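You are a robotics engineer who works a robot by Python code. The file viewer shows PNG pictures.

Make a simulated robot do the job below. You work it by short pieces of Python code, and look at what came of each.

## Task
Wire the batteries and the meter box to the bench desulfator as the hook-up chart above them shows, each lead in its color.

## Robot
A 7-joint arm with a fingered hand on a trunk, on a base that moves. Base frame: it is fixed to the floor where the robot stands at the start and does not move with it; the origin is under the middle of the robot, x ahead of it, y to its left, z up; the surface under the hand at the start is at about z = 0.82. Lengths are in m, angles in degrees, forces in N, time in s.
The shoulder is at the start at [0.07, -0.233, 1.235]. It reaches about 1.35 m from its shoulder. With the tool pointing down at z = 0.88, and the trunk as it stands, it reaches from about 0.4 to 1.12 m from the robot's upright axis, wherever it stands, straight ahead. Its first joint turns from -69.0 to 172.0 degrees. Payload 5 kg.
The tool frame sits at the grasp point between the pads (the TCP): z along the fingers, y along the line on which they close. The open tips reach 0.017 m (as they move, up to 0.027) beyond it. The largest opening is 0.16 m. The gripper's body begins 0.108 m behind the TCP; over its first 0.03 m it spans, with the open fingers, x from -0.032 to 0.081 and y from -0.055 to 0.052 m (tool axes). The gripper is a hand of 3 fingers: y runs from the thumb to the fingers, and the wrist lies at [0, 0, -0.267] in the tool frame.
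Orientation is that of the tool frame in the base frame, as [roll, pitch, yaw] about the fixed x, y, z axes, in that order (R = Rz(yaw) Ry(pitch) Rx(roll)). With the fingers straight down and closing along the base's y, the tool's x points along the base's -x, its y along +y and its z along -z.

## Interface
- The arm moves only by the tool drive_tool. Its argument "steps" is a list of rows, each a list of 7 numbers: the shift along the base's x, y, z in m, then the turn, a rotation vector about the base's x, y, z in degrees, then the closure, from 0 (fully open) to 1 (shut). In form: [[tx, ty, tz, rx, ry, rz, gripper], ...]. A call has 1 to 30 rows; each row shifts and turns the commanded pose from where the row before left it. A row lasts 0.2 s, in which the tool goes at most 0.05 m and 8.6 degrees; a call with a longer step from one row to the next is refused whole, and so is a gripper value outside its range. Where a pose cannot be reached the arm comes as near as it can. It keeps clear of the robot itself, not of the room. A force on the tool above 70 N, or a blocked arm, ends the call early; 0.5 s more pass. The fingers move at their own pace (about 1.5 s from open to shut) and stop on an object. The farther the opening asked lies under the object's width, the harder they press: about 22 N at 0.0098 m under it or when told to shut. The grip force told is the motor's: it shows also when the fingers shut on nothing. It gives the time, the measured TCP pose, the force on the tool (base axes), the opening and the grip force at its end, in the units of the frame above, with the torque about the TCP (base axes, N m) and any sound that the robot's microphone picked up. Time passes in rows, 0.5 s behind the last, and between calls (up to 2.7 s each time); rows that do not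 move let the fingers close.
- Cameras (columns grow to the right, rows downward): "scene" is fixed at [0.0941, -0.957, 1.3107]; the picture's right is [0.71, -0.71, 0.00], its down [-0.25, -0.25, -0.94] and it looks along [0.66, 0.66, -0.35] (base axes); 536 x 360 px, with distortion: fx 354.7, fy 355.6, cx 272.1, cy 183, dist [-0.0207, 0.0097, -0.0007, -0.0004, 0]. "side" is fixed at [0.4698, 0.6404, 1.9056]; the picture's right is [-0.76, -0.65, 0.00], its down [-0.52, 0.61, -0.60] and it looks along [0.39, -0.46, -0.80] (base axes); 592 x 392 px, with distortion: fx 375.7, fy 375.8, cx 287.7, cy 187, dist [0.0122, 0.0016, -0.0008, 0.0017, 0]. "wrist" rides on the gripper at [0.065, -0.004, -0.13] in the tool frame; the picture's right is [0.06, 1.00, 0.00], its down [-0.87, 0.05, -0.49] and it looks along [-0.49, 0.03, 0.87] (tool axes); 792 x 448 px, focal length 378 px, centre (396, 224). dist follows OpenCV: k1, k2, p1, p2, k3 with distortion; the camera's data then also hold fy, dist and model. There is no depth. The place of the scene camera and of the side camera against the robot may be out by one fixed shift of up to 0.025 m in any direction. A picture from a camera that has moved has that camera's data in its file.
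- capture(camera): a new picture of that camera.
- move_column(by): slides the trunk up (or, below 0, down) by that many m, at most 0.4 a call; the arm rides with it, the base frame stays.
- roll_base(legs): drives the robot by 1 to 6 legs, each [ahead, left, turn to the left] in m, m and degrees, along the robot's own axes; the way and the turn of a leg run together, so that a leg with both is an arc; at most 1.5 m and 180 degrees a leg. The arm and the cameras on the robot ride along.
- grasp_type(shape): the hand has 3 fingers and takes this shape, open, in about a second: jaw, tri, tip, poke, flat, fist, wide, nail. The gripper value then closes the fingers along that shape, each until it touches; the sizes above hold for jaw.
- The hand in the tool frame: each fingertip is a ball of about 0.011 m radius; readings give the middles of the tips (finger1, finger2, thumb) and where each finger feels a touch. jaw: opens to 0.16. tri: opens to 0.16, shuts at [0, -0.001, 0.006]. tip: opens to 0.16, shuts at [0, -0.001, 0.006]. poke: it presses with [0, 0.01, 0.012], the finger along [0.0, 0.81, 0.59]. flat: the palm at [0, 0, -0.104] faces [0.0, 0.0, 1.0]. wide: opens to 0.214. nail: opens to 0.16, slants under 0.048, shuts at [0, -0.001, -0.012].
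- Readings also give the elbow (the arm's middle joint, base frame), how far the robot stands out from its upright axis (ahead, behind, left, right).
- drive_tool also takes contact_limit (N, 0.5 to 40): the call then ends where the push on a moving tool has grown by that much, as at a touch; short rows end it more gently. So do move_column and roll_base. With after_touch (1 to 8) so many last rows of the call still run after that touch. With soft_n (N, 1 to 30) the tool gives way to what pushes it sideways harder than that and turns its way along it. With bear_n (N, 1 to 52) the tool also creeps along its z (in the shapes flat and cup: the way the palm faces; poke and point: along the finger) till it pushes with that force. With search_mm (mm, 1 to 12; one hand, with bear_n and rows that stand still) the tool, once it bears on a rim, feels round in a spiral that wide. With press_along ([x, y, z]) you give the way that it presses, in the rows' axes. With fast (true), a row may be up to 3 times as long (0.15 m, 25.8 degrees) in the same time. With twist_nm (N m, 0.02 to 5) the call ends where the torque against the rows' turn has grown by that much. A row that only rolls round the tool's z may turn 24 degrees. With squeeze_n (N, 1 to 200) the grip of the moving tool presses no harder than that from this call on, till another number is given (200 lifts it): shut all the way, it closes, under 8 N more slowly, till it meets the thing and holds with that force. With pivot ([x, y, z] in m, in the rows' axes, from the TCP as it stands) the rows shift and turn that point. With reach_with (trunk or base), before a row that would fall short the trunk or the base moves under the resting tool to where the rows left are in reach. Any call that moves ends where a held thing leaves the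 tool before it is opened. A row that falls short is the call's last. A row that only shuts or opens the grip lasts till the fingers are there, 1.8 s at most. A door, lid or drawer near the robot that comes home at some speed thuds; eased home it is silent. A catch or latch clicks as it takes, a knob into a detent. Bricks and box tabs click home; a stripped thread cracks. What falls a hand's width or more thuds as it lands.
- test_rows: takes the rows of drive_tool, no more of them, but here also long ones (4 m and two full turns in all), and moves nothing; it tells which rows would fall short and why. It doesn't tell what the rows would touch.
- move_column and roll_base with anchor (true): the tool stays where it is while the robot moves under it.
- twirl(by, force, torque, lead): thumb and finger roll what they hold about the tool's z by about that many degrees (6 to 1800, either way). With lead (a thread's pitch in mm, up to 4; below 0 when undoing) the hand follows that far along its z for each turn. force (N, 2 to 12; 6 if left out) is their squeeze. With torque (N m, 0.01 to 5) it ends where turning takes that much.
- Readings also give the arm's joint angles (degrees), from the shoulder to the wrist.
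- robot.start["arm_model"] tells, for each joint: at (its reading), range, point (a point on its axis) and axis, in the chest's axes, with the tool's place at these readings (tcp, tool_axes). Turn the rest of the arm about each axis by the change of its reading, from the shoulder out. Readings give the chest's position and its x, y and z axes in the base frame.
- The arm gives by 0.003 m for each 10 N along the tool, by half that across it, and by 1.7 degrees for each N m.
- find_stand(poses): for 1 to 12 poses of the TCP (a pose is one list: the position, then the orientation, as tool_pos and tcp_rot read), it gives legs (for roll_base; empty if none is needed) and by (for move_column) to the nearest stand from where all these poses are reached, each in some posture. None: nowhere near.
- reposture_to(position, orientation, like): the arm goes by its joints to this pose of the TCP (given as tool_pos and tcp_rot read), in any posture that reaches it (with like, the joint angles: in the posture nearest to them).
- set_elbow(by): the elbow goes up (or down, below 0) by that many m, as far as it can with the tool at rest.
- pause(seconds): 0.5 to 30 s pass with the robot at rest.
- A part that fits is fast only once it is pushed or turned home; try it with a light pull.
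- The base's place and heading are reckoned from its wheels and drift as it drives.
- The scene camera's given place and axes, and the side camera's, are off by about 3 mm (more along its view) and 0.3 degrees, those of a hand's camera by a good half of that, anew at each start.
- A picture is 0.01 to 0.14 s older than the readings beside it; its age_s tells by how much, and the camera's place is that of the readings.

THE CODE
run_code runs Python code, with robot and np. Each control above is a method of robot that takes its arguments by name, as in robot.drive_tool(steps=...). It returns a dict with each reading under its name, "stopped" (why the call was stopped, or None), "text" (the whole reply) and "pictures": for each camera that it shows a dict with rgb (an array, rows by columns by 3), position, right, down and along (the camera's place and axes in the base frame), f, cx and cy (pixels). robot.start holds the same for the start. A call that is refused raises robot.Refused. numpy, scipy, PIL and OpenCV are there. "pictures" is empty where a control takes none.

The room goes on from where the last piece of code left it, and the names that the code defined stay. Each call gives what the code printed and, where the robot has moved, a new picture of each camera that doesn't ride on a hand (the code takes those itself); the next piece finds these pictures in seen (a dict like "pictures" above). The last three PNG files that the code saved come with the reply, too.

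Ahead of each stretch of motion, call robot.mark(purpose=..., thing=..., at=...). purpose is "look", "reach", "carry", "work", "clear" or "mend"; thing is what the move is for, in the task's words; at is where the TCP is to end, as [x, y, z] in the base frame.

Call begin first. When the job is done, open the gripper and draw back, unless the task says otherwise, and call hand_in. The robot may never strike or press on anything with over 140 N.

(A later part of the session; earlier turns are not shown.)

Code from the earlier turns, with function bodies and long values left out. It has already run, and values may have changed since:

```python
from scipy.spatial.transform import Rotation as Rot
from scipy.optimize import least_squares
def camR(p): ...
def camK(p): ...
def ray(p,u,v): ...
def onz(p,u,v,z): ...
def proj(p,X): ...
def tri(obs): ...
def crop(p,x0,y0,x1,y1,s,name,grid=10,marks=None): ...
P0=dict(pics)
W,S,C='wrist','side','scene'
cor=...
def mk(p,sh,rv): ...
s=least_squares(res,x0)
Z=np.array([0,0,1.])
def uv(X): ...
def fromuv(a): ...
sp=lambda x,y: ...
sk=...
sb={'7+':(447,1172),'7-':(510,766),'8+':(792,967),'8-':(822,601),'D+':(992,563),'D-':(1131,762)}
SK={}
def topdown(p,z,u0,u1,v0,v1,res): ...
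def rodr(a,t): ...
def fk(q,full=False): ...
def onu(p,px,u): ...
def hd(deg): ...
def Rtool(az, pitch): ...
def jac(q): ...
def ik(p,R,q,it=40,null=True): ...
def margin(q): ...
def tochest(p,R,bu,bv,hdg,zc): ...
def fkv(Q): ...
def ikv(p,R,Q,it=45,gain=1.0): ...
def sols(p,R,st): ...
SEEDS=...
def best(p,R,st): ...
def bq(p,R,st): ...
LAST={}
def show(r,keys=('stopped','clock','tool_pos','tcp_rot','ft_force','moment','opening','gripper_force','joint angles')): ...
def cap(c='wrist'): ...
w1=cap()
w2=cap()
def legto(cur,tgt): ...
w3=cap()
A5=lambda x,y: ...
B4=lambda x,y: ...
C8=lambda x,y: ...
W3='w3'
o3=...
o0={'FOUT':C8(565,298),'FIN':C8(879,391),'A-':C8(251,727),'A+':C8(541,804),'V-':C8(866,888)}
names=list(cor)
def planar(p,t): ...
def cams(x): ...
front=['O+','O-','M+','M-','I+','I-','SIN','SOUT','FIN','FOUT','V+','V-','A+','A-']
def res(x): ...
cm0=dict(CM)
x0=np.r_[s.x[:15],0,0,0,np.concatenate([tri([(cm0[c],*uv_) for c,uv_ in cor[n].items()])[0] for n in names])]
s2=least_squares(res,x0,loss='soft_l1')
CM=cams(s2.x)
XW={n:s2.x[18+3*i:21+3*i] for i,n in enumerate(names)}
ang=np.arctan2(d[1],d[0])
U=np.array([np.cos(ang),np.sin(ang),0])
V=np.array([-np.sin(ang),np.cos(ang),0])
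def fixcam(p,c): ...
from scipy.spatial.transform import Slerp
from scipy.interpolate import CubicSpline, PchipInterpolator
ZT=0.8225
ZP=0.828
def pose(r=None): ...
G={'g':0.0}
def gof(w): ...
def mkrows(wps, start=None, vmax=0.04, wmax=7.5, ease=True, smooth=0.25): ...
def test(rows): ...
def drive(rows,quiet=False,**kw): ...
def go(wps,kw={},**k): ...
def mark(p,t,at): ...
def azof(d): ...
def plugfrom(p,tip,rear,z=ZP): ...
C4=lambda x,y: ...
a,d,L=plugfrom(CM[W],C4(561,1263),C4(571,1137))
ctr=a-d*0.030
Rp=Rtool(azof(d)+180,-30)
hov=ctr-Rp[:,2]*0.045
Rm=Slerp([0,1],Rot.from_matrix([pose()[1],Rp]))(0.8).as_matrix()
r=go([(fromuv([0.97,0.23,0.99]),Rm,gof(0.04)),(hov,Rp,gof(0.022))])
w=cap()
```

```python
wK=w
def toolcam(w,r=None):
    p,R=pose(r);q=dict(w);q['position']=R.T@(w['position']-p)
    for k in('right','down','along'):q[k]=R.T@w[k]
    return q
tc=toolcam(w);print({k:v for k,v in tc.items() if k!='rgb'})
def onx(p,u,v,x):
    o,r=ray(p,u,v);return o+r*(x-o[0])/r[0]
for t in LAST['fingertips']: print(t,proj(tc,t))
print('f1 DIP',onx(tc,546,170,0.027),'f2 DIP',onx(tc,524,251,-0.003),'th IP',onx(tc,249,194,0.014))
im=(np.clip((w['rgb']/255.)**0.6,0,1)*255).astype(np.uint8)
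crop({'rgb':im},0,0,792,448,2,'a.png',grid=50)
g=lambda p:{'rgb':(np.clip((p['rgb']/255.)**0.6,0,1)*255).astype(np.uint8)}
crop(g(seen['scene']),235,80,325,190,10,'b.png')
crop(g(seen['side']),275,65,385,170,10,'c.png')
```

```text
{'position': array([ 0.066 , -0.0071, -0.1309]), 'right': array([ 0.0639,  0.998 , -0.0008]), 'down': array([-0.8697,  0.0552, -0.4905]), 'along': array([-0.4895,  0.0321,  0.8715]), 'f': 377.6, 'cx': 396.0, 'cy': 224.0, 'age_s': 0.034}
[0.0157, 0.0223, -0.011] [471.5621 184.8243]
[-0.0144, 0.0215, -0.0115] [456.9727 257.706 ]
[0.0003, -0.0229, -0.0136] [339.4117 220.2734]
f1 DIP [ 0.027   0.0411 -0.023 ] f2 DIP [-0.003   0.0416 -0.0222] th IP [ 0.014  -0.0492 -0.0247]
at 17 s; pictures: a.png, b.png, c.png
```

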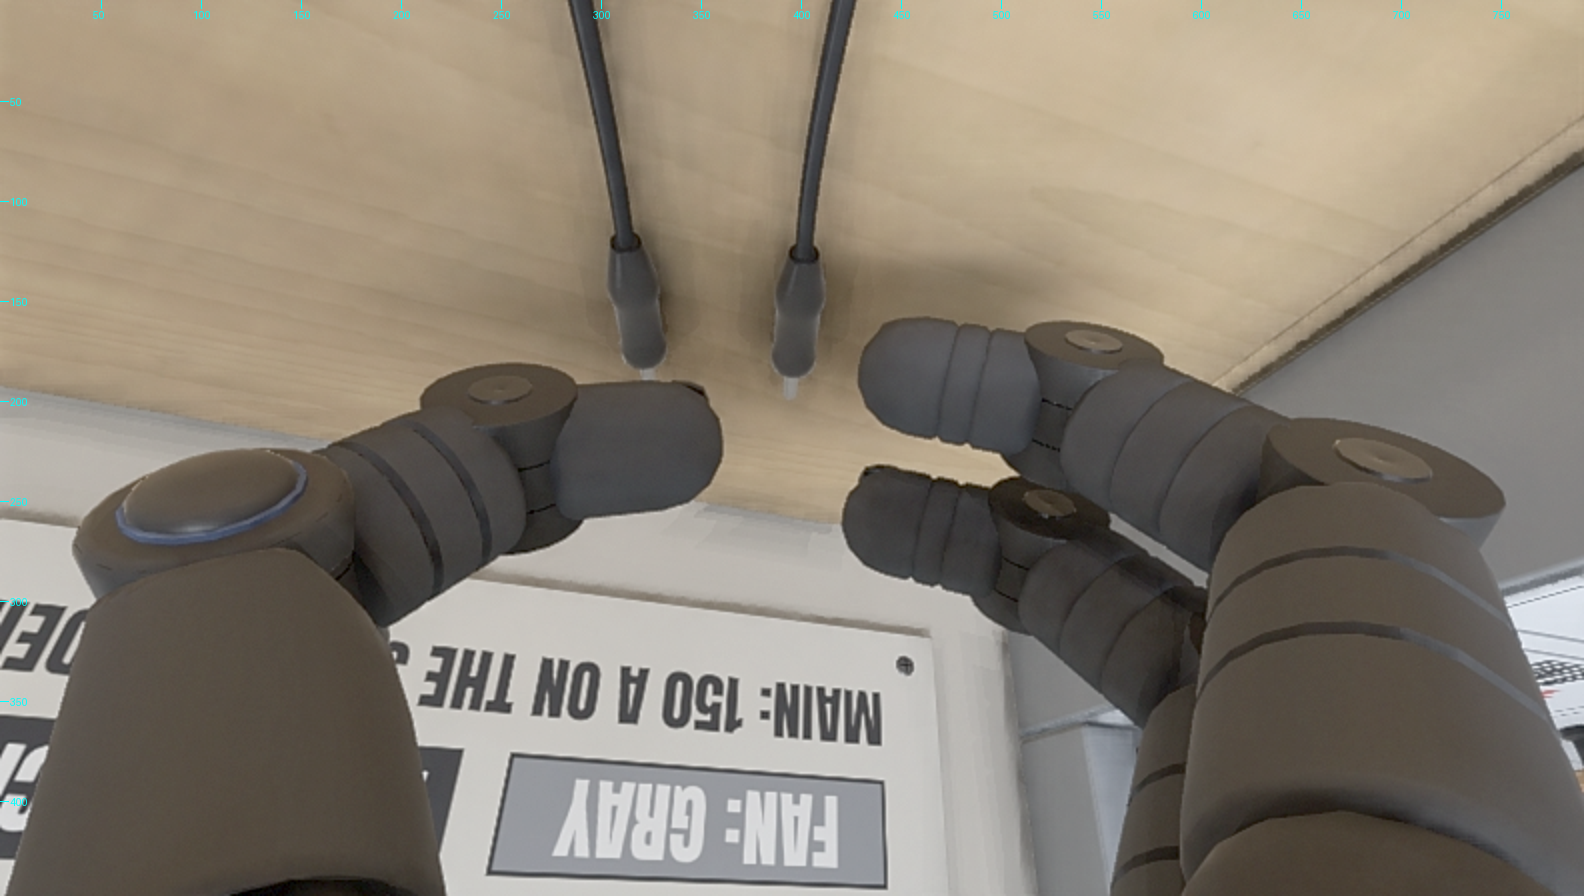

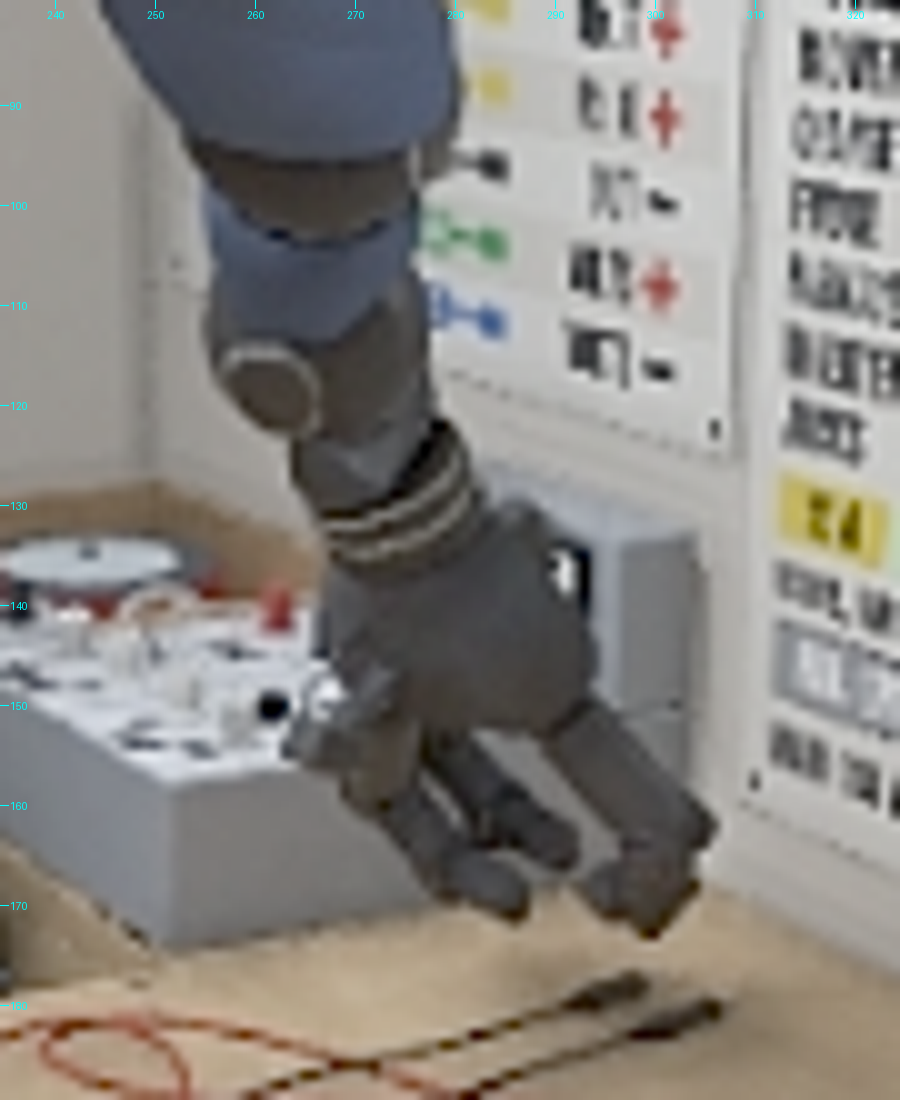

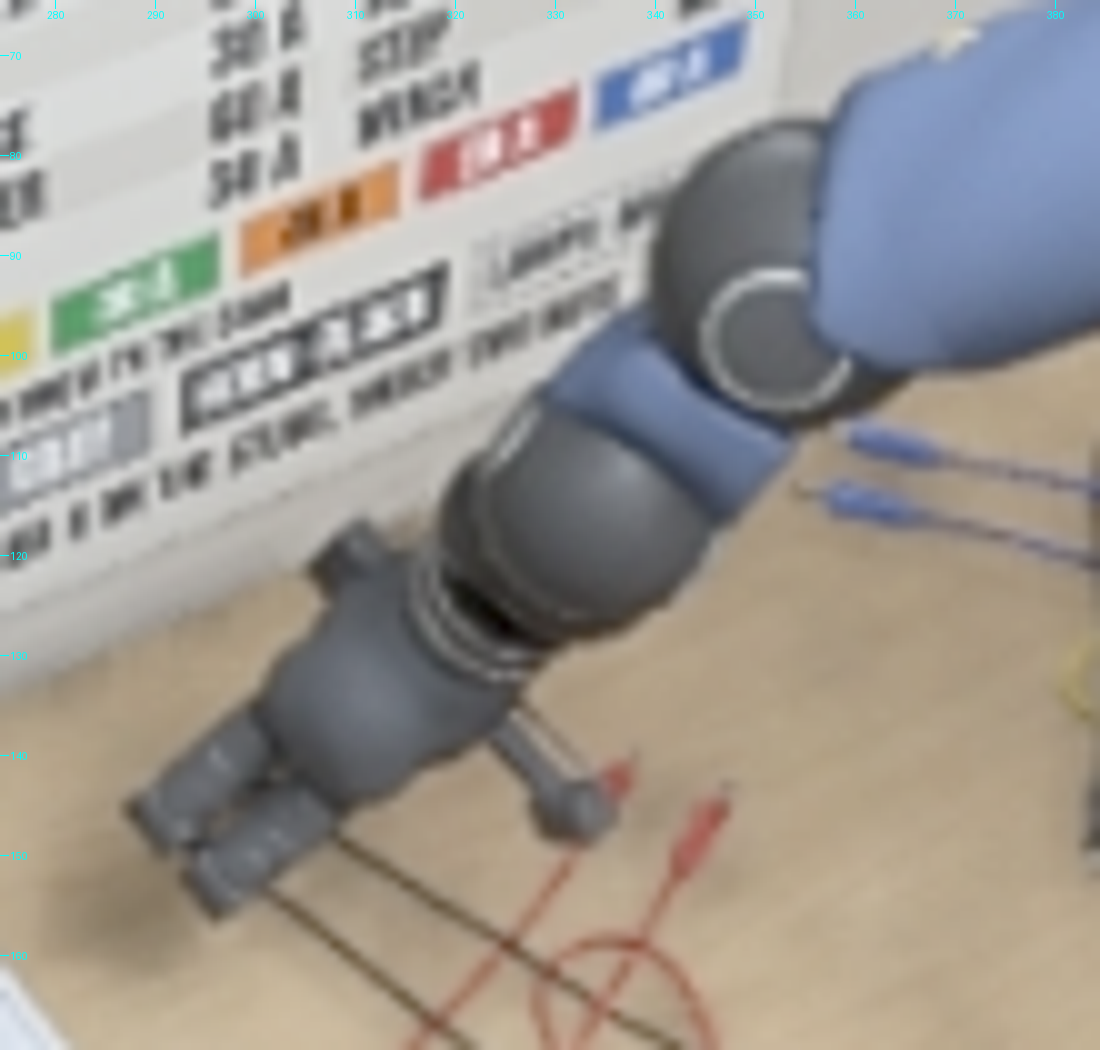

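```python
print('thumb MCP',onx(tc,107,247,0.017),'f1 PIP',onx(tc,692,229,0.029))
p,R=pose();X=tri([(CM[S],309,120),(CM[C],286,131)]);print('stub',R.T@(X[0]-p),X[1])
for ww,rr in((w3,{'tool_pos':[0.8846,0.2539,1.0965],'tcp_rot':[-179.8,-0.3,-164.3]}),(w2,{'tool_pos':[0.7918,-0.0987,1.0955],'tcp_rot':[-179.9,-0.1,179.7]}),(w1,{'tool_pos':[0.7963,-0.0907,1.0952],'tcp_rot':[179.9,-0.2,180.0]}),(P0[W],robot.start)):
    t_=toolcam(ww,rr);print(t_['position'],t_['along'],t_['right'])
a,d,L=plugfrom(wK,(394.3,198.5),(401.5,126.5));print(uv(a),azof(d),L,uv(onz(wK,312.3,120.3,ZP)))
a0,d0,L=plugfrom(CM[W],C4(449,1254),C4(455,1124));print(uv(a0),uv(a0-d0*L))
```

```text
thumb MCP [ 0.017  -0.0674 -0.0612] f1 PIP [ 0.029   0.0597 -0.0601]
stub [-0.0466  0.0013 -0.1499] [0.0022, 0.0022]
[ 0.0668 -0.0062 -0.1303] [-0.4936  0.0302  0.8692] [ 0.0601  0.9982 -0.0005]
[ 0.0666 -0.0065 -0.1319] [-0.4909  0.0335  0.8706] [ 0.0632  0.998  -0.0027]
[ 0.0666 -0.007  -0.1306] [-0.4903  0.03    0.871 ] [0.0623 0.9981 0.0007]
[ 0.0665 -0.005  -0.1307] [-0.4917  0.0294  0.8703] [0.0618 0.9981 0.0012]
[1.0864 0.1988 0.828 ] 14.60626663261248 0.0552349355135077 [1.0425 0.1477 0.828 ]
[1.0983 0.1647 0.828 ] [1.0426 0.1506 0.828 ]
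at 17 s; pictures: none, as the robot has not moved
```

```python
CAMG=np.array([0.0665,-0.0063,-0.1309]);DCAM=np.array([0.0003,0.0028,0.0002])
_al=np.array([-0.4912,0.031,0.8705]);_al/=np.linalg.norm(_al);_r=np.array([0.0623,0.9981,-0.0002]);_r-=_al*(_r@_al);_r/=np.linalg.norm(_r)
RCT=np.array([_r,np.cross(_al,_r),_al])   # rows: camera axes in tool frame
def wcorr(w):
    R=camR(w).T@RCT;u_,_,vt=np.linalg.svd(R);R=u_@vt
    q=dict(w);q['R']=R;q['p']=w['position']-R@CAMG;q['position']=w['position']+R@DCAM;return q
TC={'position':CAMG+DCAM,'right':RCT[0],'down':RCT[1],'along':RCT[2],'f':377.6,'cx':396.,'cy':224.}
def wcap(): return wcorr(cap())
def gam(p,g=0.65):
    q=dict(p);q['rgb']=(np.clip((p['rgb']/255.)**g,0,1)*255).astype(np.uint8);return q
wK=wcorr(wK)
rear=onz(wK,312.3,120.3,ZP);d=hd(14.2);tip=rear+d*0.0552
GRIP=0.036
Rp=Rtool(azof(d)+180,0);tg=tip-d*GRIP-Rp[:,1]*0.001;tg[2]=ZT+0.022
mark('reach','black lead',tg)
r=go([(tg,Rp,gof(0.020))]);print(tg,r['fingertips'])
w=wcap();print(w['p']);crop(gam(w),280,110,520,310,6,'a.png',grid=10,marks=proj(w,[tip,rear,tip-d*0.014]))
```

```text
stopped: None | clock: 19.4 | tool_pos: [1.0565, -0.179, 0.847] | tcp_rot: [-180.0, 0.1, 176.0] | ft_force: [0.0, -0.1, -0.3] | moment: [-0.02, 0.02, 0.02] | opening: 0.0202 | gripper_force: 0.0 | joint angles: [94.8, 89.4, -138.9, 75.2, -46.6, 9.9, 31.4]
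   * joints allow a turn about the tool's z of: [140.0, -200.0]
[ 1.0564 -0.1778  0.8445] [[0.0147, 0.0216, -0.0112], [-0.0148, 0.0208, -0.0109], [0.0, -0.0222, -0.0131]]
[ 1.057  -0.1785  0.8466]
at 19 s; pictures: scene, side, a.png
```

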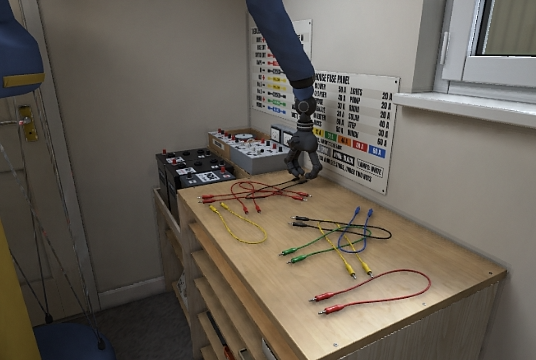

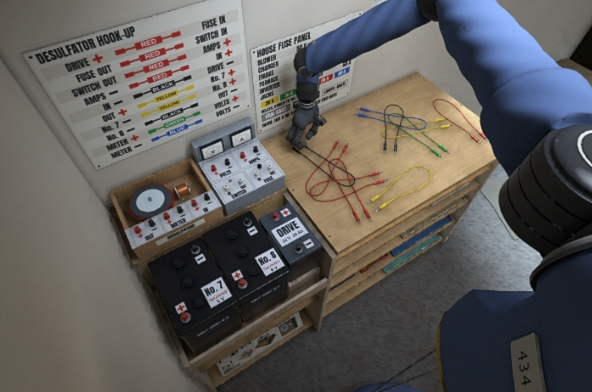

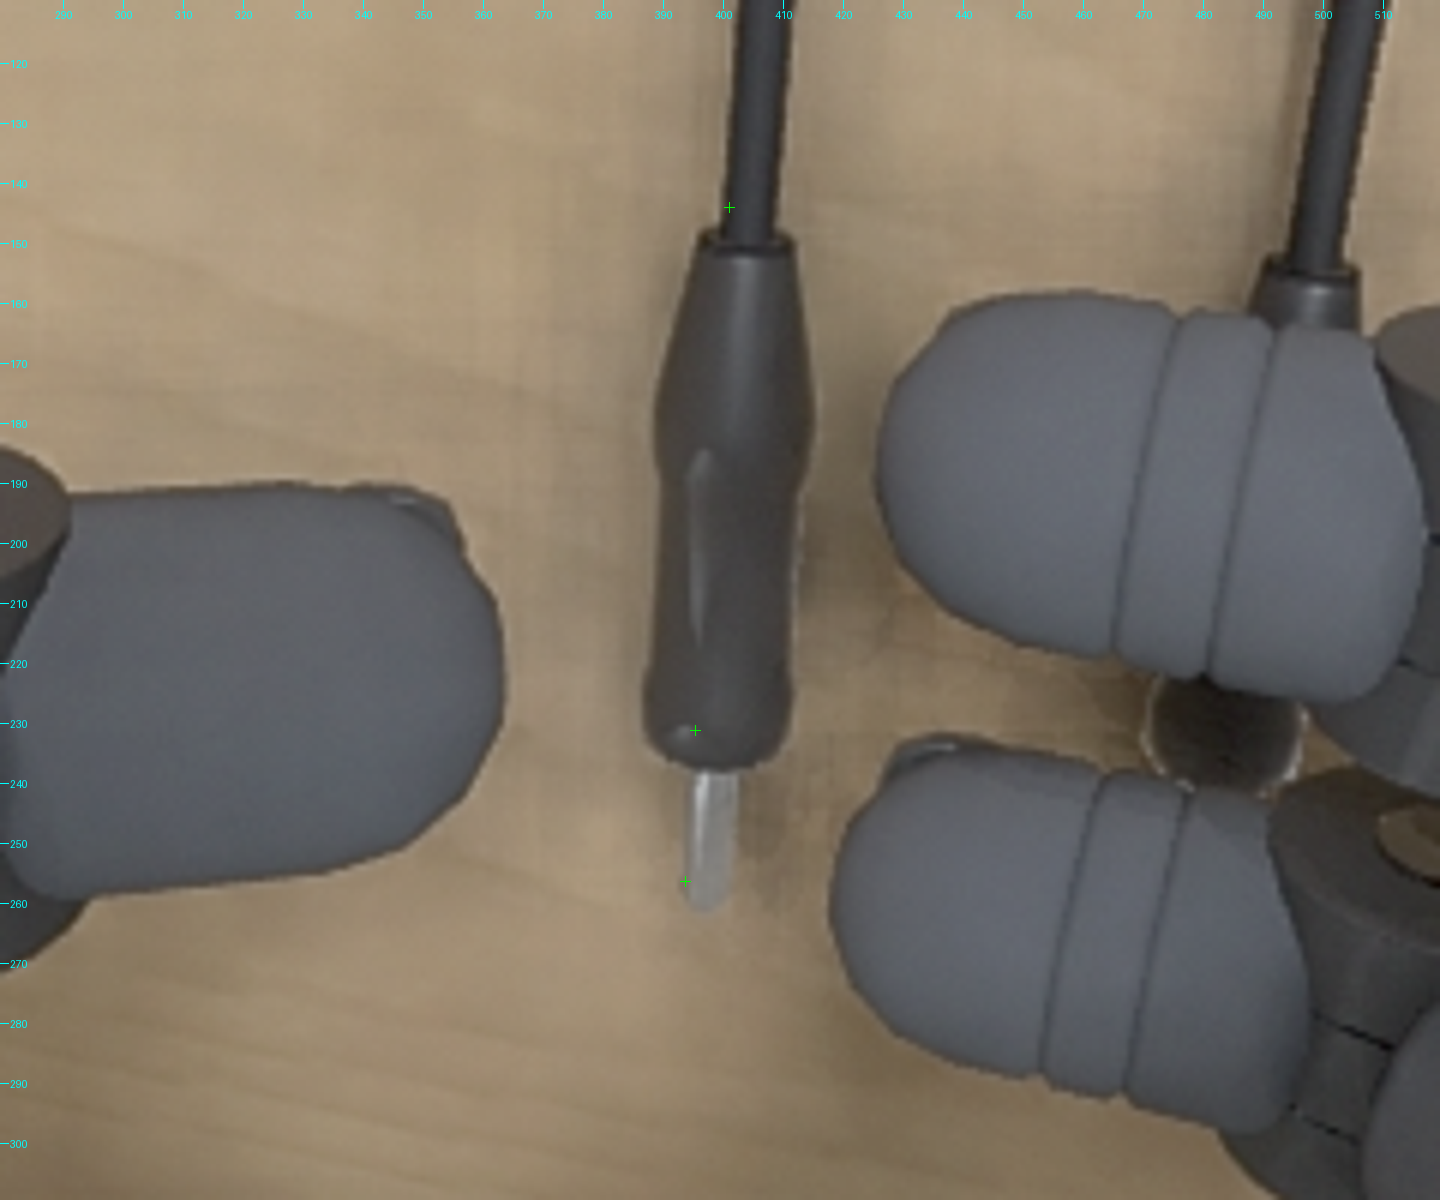

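```python
print(tri([(wK,312.3,120.3),(w,403.8,149.5)]))
tip,d,L=plugfrom(w,(397,260.5),(403.8,149.5));print('tip in tool',w['R'].T@(tip-w['p']),w['R'].T@d,L)
def rows_to(dp,n,g,rv=(0,0,0)): return [[*map(float,np.array(dp)/n),*map(float,np.array(rv)/n),float(g)] for _ in range(n)]
tg=tip-d*GRIP-w['R'][:,1]*0.001
dp=tg-w['p'];dp[2]=ZT+0.008-w['p'][2];print(dp)
mark('reach','black lead',[tg[0],tg[1],ZT])
rows=rows_to(dp,2,G['g'])+rows_to([0,0,-0.012],6,G['g'])
r=drive(rows,contact_limit=3);print(r['fingertips'])
wa=wcap();print(wa['p']);crop(gam(wa),280,110,520,310,5,'a.png',grid=10)
```

```text
(array([ 1.0396, -0.1754,  0.8263]), [0.001, 0.001])
tip in tool [-0.0376  0.0036  0.0187] [-0.9999  0.0134  0.0016] 0.05523616779785106
[ 0.0017  0.002  -0.0161]
stopped: stopped in row 6: the force on the tool changed by as much as was asked; the commanded pose now lies on the row's line, as far along as the tool got | clock: 21.5 | tool_pos: [1.0594, -0.1773, 0.8251] | tcp_rot: [179.9, 0.1, 176.2] | ft_force: [-0.1, -1.0, 0.1] | moment: [0.01, 0.01, 0.02] | opening: 0.0203 | gripper_force: 0.0 | joint angles: [87.7, 87.4, -135.6, 73.8, -43.0, 11.4, 33.2]
   * joints allow a turn about the tool's z of: [140.0, -200.0]
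   * stopped in row 6: the force on the tool changed by as much as was asked; the commanded pose now lies on the row's line, as far along as the tool got
[[0.0147, 0.0216, -0.0112], [-0.0144, 0.0213, -0.0124], [0.0, -0.0222, -0.0131]]
[ 1.0584 -0.1764  0.8249]
at 22 s; pictures: scene, side, a.png
```

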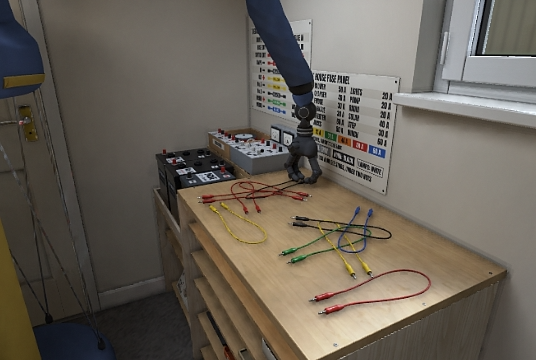

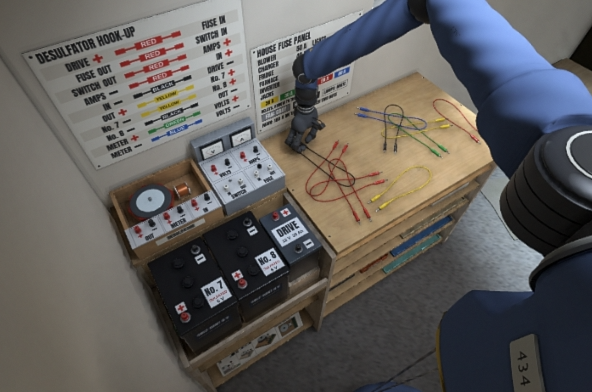

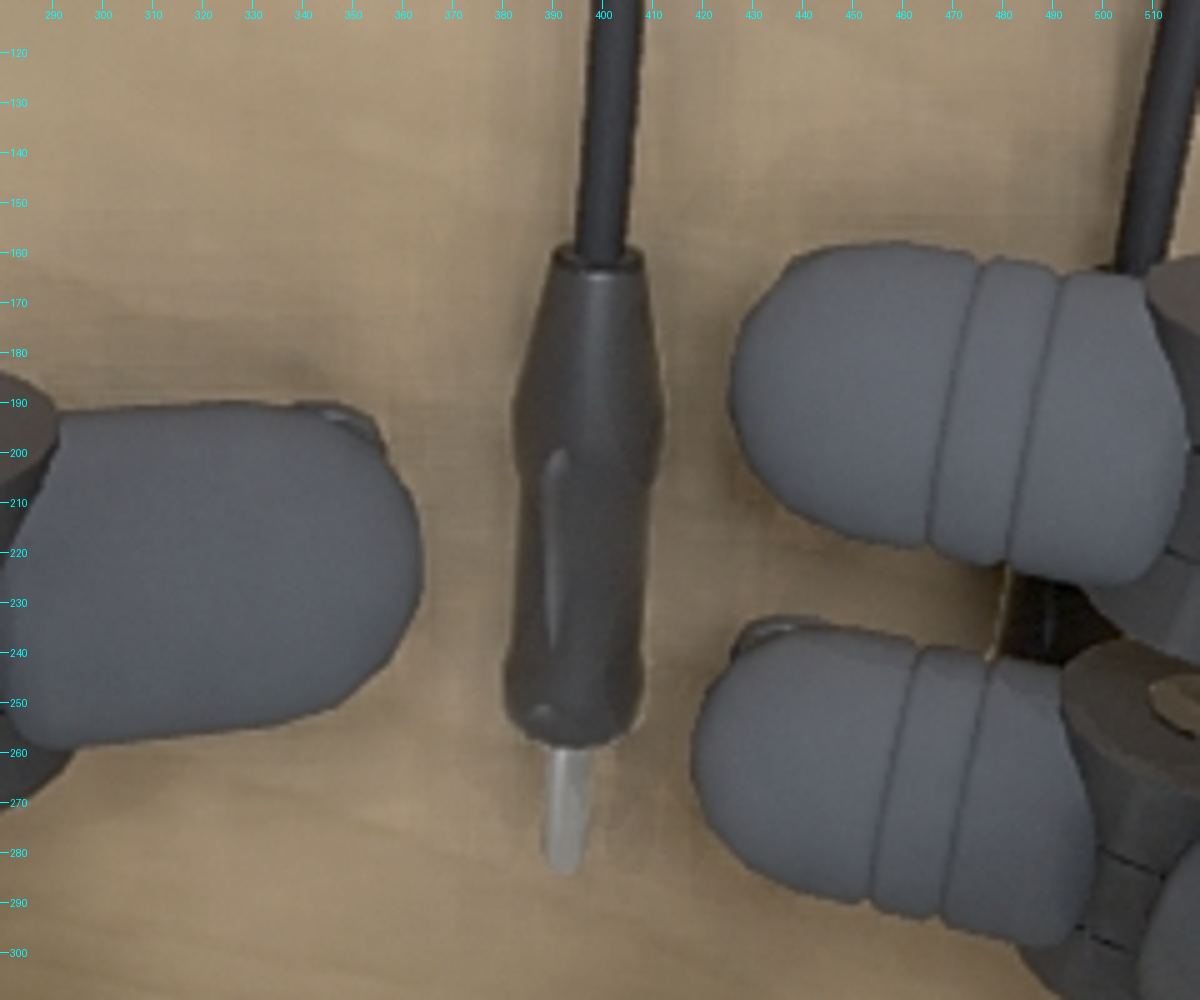

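```python
mark('reach','black lead',[1.0584,-0.1764,ZT])
r=drive(rows_to([0,0,0],5,gof(0.016)),bear_n=3);print(r['fingertips'])
r=drive(rows_to([0,0,0],2,1.0),bear_n=3,squeeze_n=5);print(r['fingertips'])
wb=wcap();print(wb['p']);crop(gam(wb),280,110,520,310,5,'a.png',grid=10)
```

```text
stopped: None | clock: 23.4 | tool_pos: [1.0595, -0.1763, 0.8249] | tcp_rot: [179.6, 0.2, 176.0] | ft_force: [-0.7, -0.6, 4.6] | moment: [0.19, -0.09, 0.02] | opening: 0.0162 | gripper_force: 0.0 | joint angles: [87.5, 87.3, -135.4, 73.8, -42.7, 11.6, 33.3]
   * mean force: [-0.01, -0.75, 2.46]
   * touch: [-, [-0.0147, 0.04, -0.0069], -]
   * joints allow a turn about the tool's z of: [140.0, -200.0]
[[0.0146, 0.0177, -0.0124], [-0.0149, 0.0203, -0.0112], [-0.0005, -0.0202, -0.0133]]
stopped: None | clock: 25.1 | tool_pos: [1.0583, -0.1766, 0.8243] | tcp_rot: [179.7, 0.1, 176.0] | ft_force: [0.6, -0.8, 1.8] | moment: [0.09, -0.05, -0.01] | opening: 0.0044 | gripper_force: 4.9 | joint angles: [87.4, 87.2, -135.5, 73.7, -42.7, 11.6, 33.4]
   * mean force: [0.36, 0.33, 1.85]
   * touch: [[0.0088, 0.0041, -0.0023], [-0.0151, 0.0378, -0.0075], [-0.0032, -0.006, -0.0031]]
   * joints allow a turn about the tool's z of: [140.0, -200.0]
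[[0.0149, 0.0118, -0.012], [-0.0149, 0.0115, -0.0123], [-0.0004, -0.0159, -0.0122]]
[ 1.0595 -0.1748  0.8247]
at 25 s; pictures: scene, side, a.png
```

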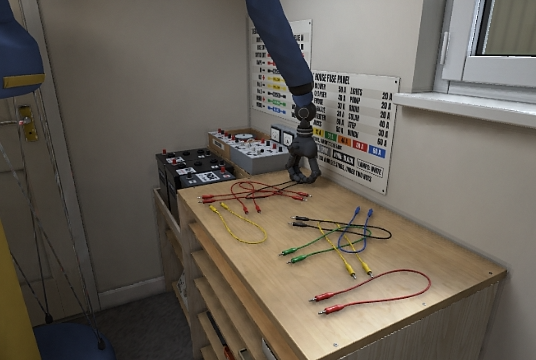

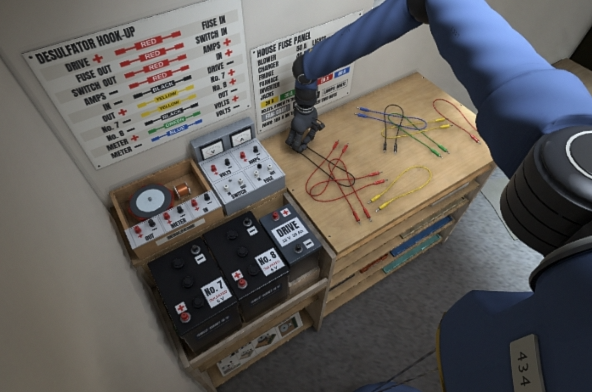

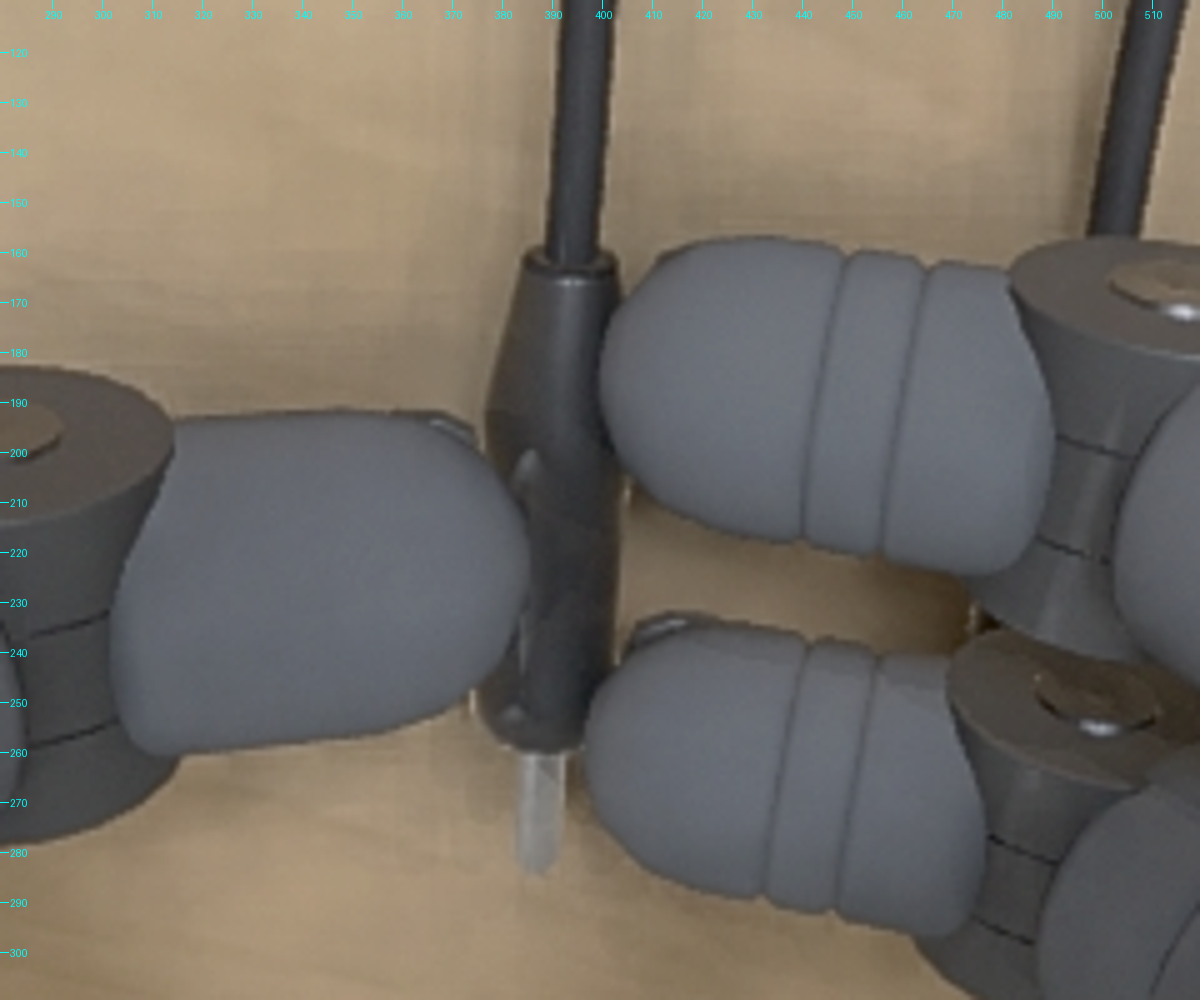

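```python
R=wb['R'];dp=-R[:,1]*0.014;dp[2]=0
mark('reach','black lead',wb['p']+dp)
r=drive(rows_to(dp,4,1.0)+rows_to([0,0,0],4,1.0),bear_n=4,squeeze_n=5);print(r['fingertips'])
wb=wcap();print(wb['p']);crop(gam(wb),280,110,520,310,5,'a.png',grid=10)
```

```text
stopped: None | clock: 27.1 | tool_pos: [1.0576, -0.1906, 0.821] | tcp_rot: [-179.9, 0.1, 176.2] | ft_force: [0.1, 0.8, 4.0] | moment: [0.02, -0.01, -0.01] | opening: 0.0044 | gripper_force: 4.7 | joint angles: [86.4, 87.2, -135.6, 72.4, -41.9, 12.6, 32.7]
   * mean force: [-0.16, 0.36, 2.65]
   * touch: [[0.011, 0.0046, -0.0041], [-0.0139, 0.004, -0.0052], [-0.0004, -0.0048, -0.0061]]
   * joints allow a turn about the tool's z of: [140.0, -200.0]
[[0.0149, 0.0113, -0.0121], [-0.0149, 0.0115, -0.0123], [0.0005, -0.0137, -0.0137]]
[ 1.0577 -0.1888  0.8223]
at 27 s; pictures: scene, side, a.png
```

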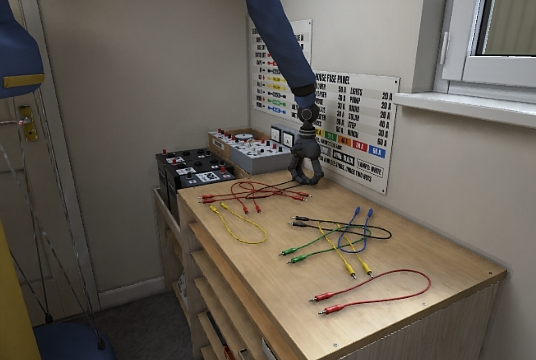

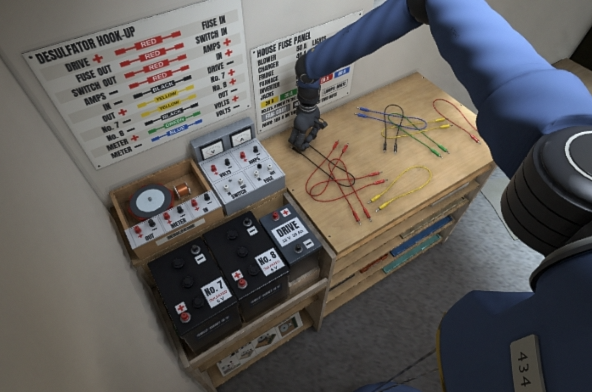

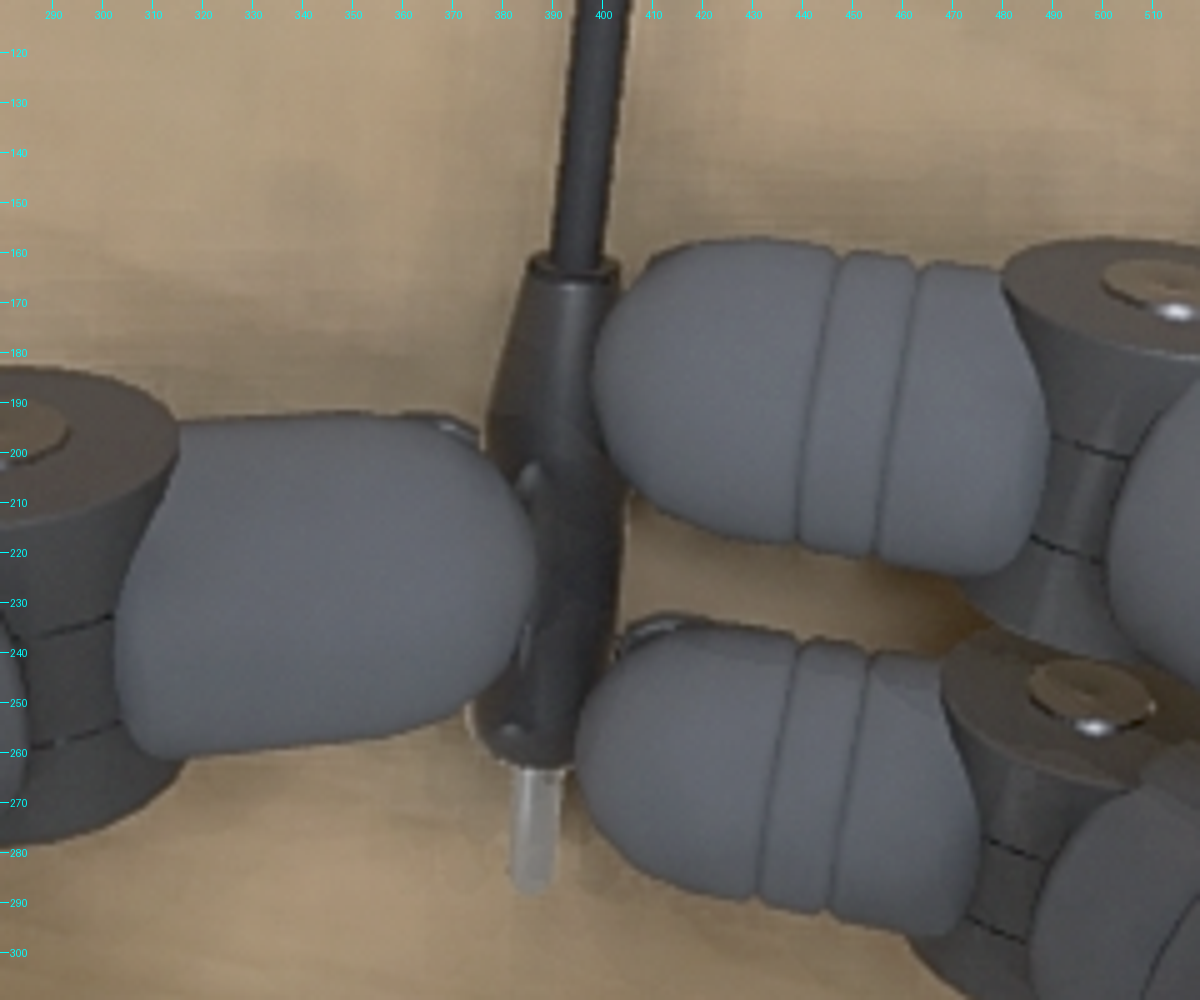

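```python
mark('carry','black lead',SK['D-']+[0,0,0.06])
r=drive(rows_to([0,0,0],1,1.0)+rows_to([0,0,0.024],3,1.0)+rows_to([-0.01,0,0.04],2,1.0),squeeze_n=14);print(r['fingertips'])
wb=wcap();crop(gam(wb),280,110,520,310,4,'a.png',grid=10)
def chest(r=None):
    r=r or LAST;return np.array(r['chest position']),np.array(r['chest axes'])
def w2c(p,R):
    c,A=chest();return A@(p-c),A@R
def fkw(q):
    c,A=chest();p,R,pts,_=fk(q,True);return c+A.T@p,A.T@R,c+pts@A
def solw(p,R,n=4,seeds=None):
    Q,e=ikv(*w2c(p,R),np.r_[SEEDS,[LAST['joint angles']]] if seeds is None else seeds);Q=Q[e<0.002];out=[]
    for q in sorted(Q,key=lambda q:-margin(q)):
        if all(np.abs(q-o).max()>40 for o in out):out.append(q)
    return out[:n]
print('fk err',fkw(LAST['joint angles'])[0]-pose()[0])
Ri=Rtool(10,90);pi_=SK['D-']+[0,0,0.06]+Ri[:,2]*0.004
def showpath(q0,q1,n=8):
    for t in np.linspace(0,1,n+1):
        p,R,pts=fkw(q0+(q1-q0)*t);print('  ',uv(p),'pin',uv(-R[:,0]),'z',uv(R[:,2]),'w',uv(pts[5]))
for q in solw(pi_,Ri):
    print(np.round(q),margin(q),'elbow',uv(fkw(q)[2][3]));showpath(np.array(LAST['joint angles']),q,6)
```

```text
stopped: None | clock: 29.4 | tool_pos: [1.0457, -0.1914, 0.8846] | tcp_rot: [-179.9, 0.1, 176.0] | ft_force: [-0.1, -0.3, 0.6] | moment: [0.0, -0.01, -0.01] | opening: 0.0024 | gripper_force: 13.6 | joint angles: [91.2, 94.3, -127.3, 77.8, -54.3, 6.7, 27.4]
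   * touch: [[0.0098, 0.0048, -0.0023], [-0.0136, 0.0042, -0.004], [-0.0024, -0.0053, -0.0046]]
   * joints allow a turn about the tool's z of: [140.0, -200.0]
[[0.0149, 0.0113, -0.0121], [-0.0149, 0.0115, -0.0123], [0.0004, -0.0135, -0.0131]]
fk err [-0.0044 -0.001   0.0056]
[-38.   8.  -4. 114.  54.   5. 103.] 28.0420170380711 elbow [ 0.1658 -0.0044  1.0523]
   [1.0502 0.1356 0.8902] pin [0.9711 0.2387 0.0058] z [ 0.0052  0.0028 -1.    ] w [1.0489 0.1348 1.157 ]
   [1.0286 0.4651 0.8593] pin [0.9308 0.3318 0.1536] z [ 0.0469  0.3082 -0.9501] w [1.0162 0.3829 1.1128]
   [0.8205 0.7554 0.8233] pin [0.9558 0.2882 0.0592] z [-0.1532  0.6591 -0.7362] w [0.8613 0.5796 1.0197]
   [0.6038 0.92   0.8743] pin [ 0.9427  0.1539 -0.2961] z [-0.2499  0.9135 -0.3207] w [0.6705 0.6763 0.9598]
   [0.5537 0.941  0.9587] pin [ 0.6843  0.0095 -0.7292] z [0.0543 0.9964 0.0639] w [0.5392 0.6753 0.9416]
   [0.6511 0.7808 0.9578] pin [ 0.2569 -0.0405 -0.9656] z [0.6219 0.7716 0.1331] w [0.4853 0.575  0.9222]
   [0.706  0.4138 0.9049] pin [-0.     -0.     -1.0001] z [0.9848 0.1736 0.    ] w [0.4433 0.3675 0.9048]
at 29 s; pictures: scene, side, a.png
```

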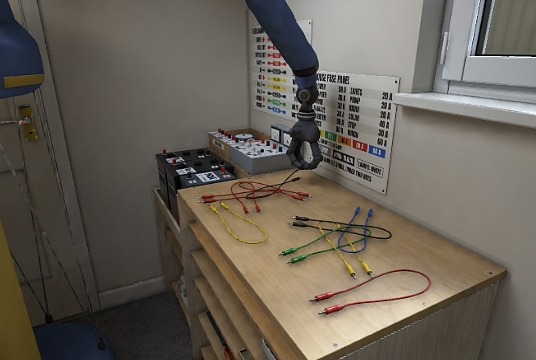

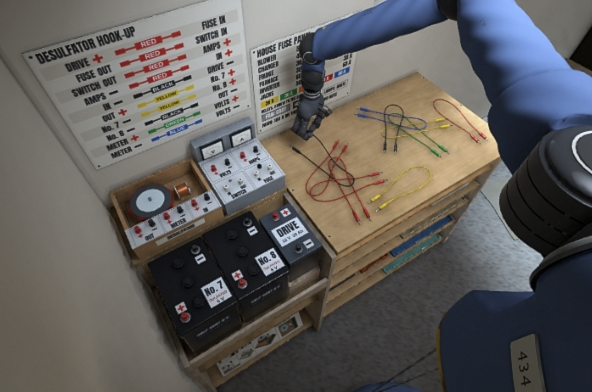

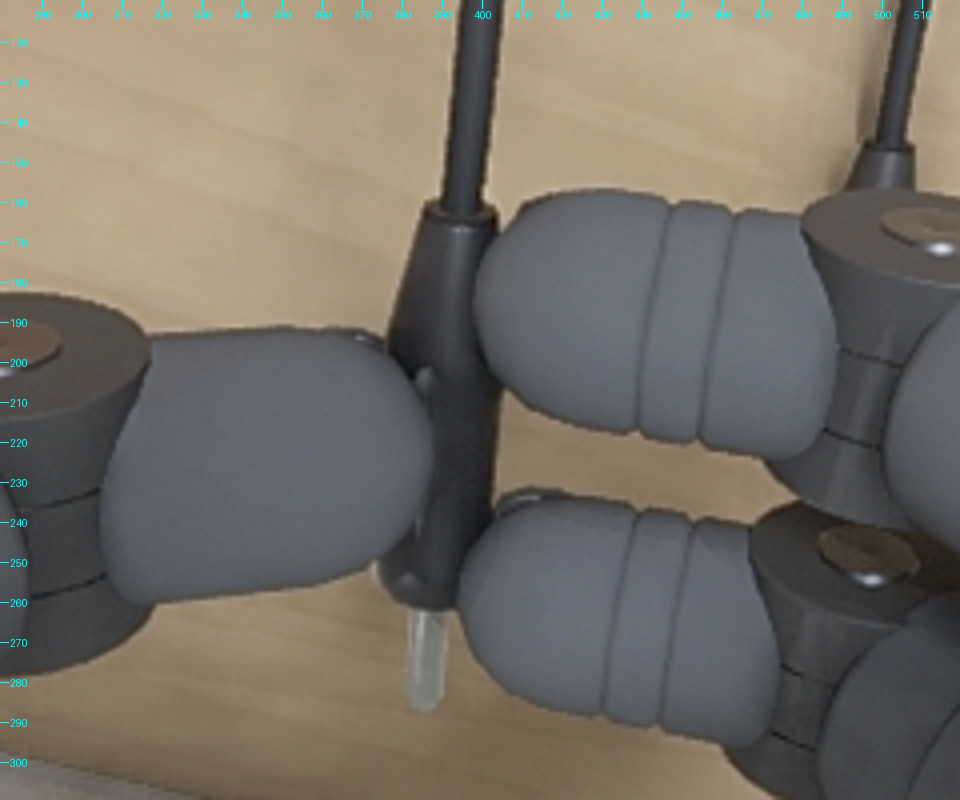

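```python
def azp(R):
    y=R[:,1];h=np.cross(Z,y);h/=np.linalg.norm(h)
    return azof(h),np.degrees(np.arctan2(R[:,2]@h,-R[2,2]))
def sweep(pts,az0,az1,p0,p1,g,pa=(0,1),pp=(0,1),n=14,R1=None,g0=None,gspan=(0,1)):
    # smooth curve through pts; azimuth and pitch blend over the given spans of the way
    pts=np.array(pts);L=np.r_[0,np.cumsum(np.linalg.norm(np.diff(pts,axis=0),axis=1))];L/=L[-1]
    cs=PchipInterpolator(L,pts);out=[]
    f=lambda t,s:np.clip((t-s[0])/(s[1]-s[0]),0,1)
    g0=G['g'] if g0 is None else g0
    for t in np.linspace(0,1,n+1)[1:]:
        out.append((cs(t),Rtool(az0+(az1-az0)*f(t,pa),p0+(p1-p0)*f(t,pp)),g0+(g-g0)*f(t,gspan)))
    if R1 is not None: out[-1]=(out[-1][0],R1,g)
    return out
def track(rows,q=None,start=None,verbose=False):
    p,R=start or pose();q=np.array(LAST['joint angles'] if q is None else q,float);mm=99;worst=0
    for i,x in enumerate(rows):
        p=p+x[:3];R=Rot.from_rotvec(x[3:6],degrees=True).as_matrix()@R
        Q,e=ikv(*w2c(p,R),[q],it=9,gain=1);q=Q[0];mm=min(mm,margin(q));worst=max(worst,e[0])
        if verbose and i%3==0:print('  ',i,np.round(q),round(e[0],4))
    return np.round(q),round(mm,1),round(worst,4)
p,R=pose();az,pt=azp(R);print(az,pt)
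wps=sweep([p,fromuv([0.93,0.19,0.965]),fromuv([0.77,0.33,0.965]),pi_+[0,0,0.004]],az,10-360,0,90,1.0,pa=(0.0,0.92),pp=(0.15,0.9))
rows=mkrows(wps);print(len(rows),track(rows,verbose=True));print(test(rows))
```

```text
-166.17514399354263 -0.1000003046169558
   0 [  85.   94. -121.   79.  -54.    6.   32.] 0.0
   3 [  78.   99. -110.   88.  -58.    3.   57.] 0.0
   6 [  72.  100. -103.   89.  -62.   12.   76.] 0.0
   9 [  67.  102. -101.   91.  -55.   24.   95.] 0.0
   12 [  67.  107. -108.   96.  -37.   31.  117.] 0.0
   15 [  73.  113. -120.  104.  -14.   28.  137.] 0.0
   18 [  78.  117. -135.  113.   10.   16.  149.] 0.0
   21 [  68.  101. -147.  119.   57.   -4.  154.] 0.087
   24 [  0.  79. -96. 121.  84. -20. 140.] 0.1371
   27 [-42.  38. -21. 119.  74.  -8. 115.] 0.0
   30 [-38.  13.  -9. 114.  60.   4. 105.] 0.0
31 (array([-38.,  13.,  -9., 114.,  60.,   4., 105.]), np.float64(0.0), np.float64(0.1371))
TEST: would fall short: row 12 (row 12: joint 5 at its end (1 is at the shoulder); short by 0.006 m and 3.0 degrees; another posture of the arm reaches the last pose; with reach_with the robot looks for a place from which the rows are in reach)
fingertips at the last pose, as now bent (base frame): [[0.787, 0.169, 0.923], [0.787, 0.168, 0.893], [0.79, 0.194, 0.908]]
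False
at 29 s; pictures: scene, side
```

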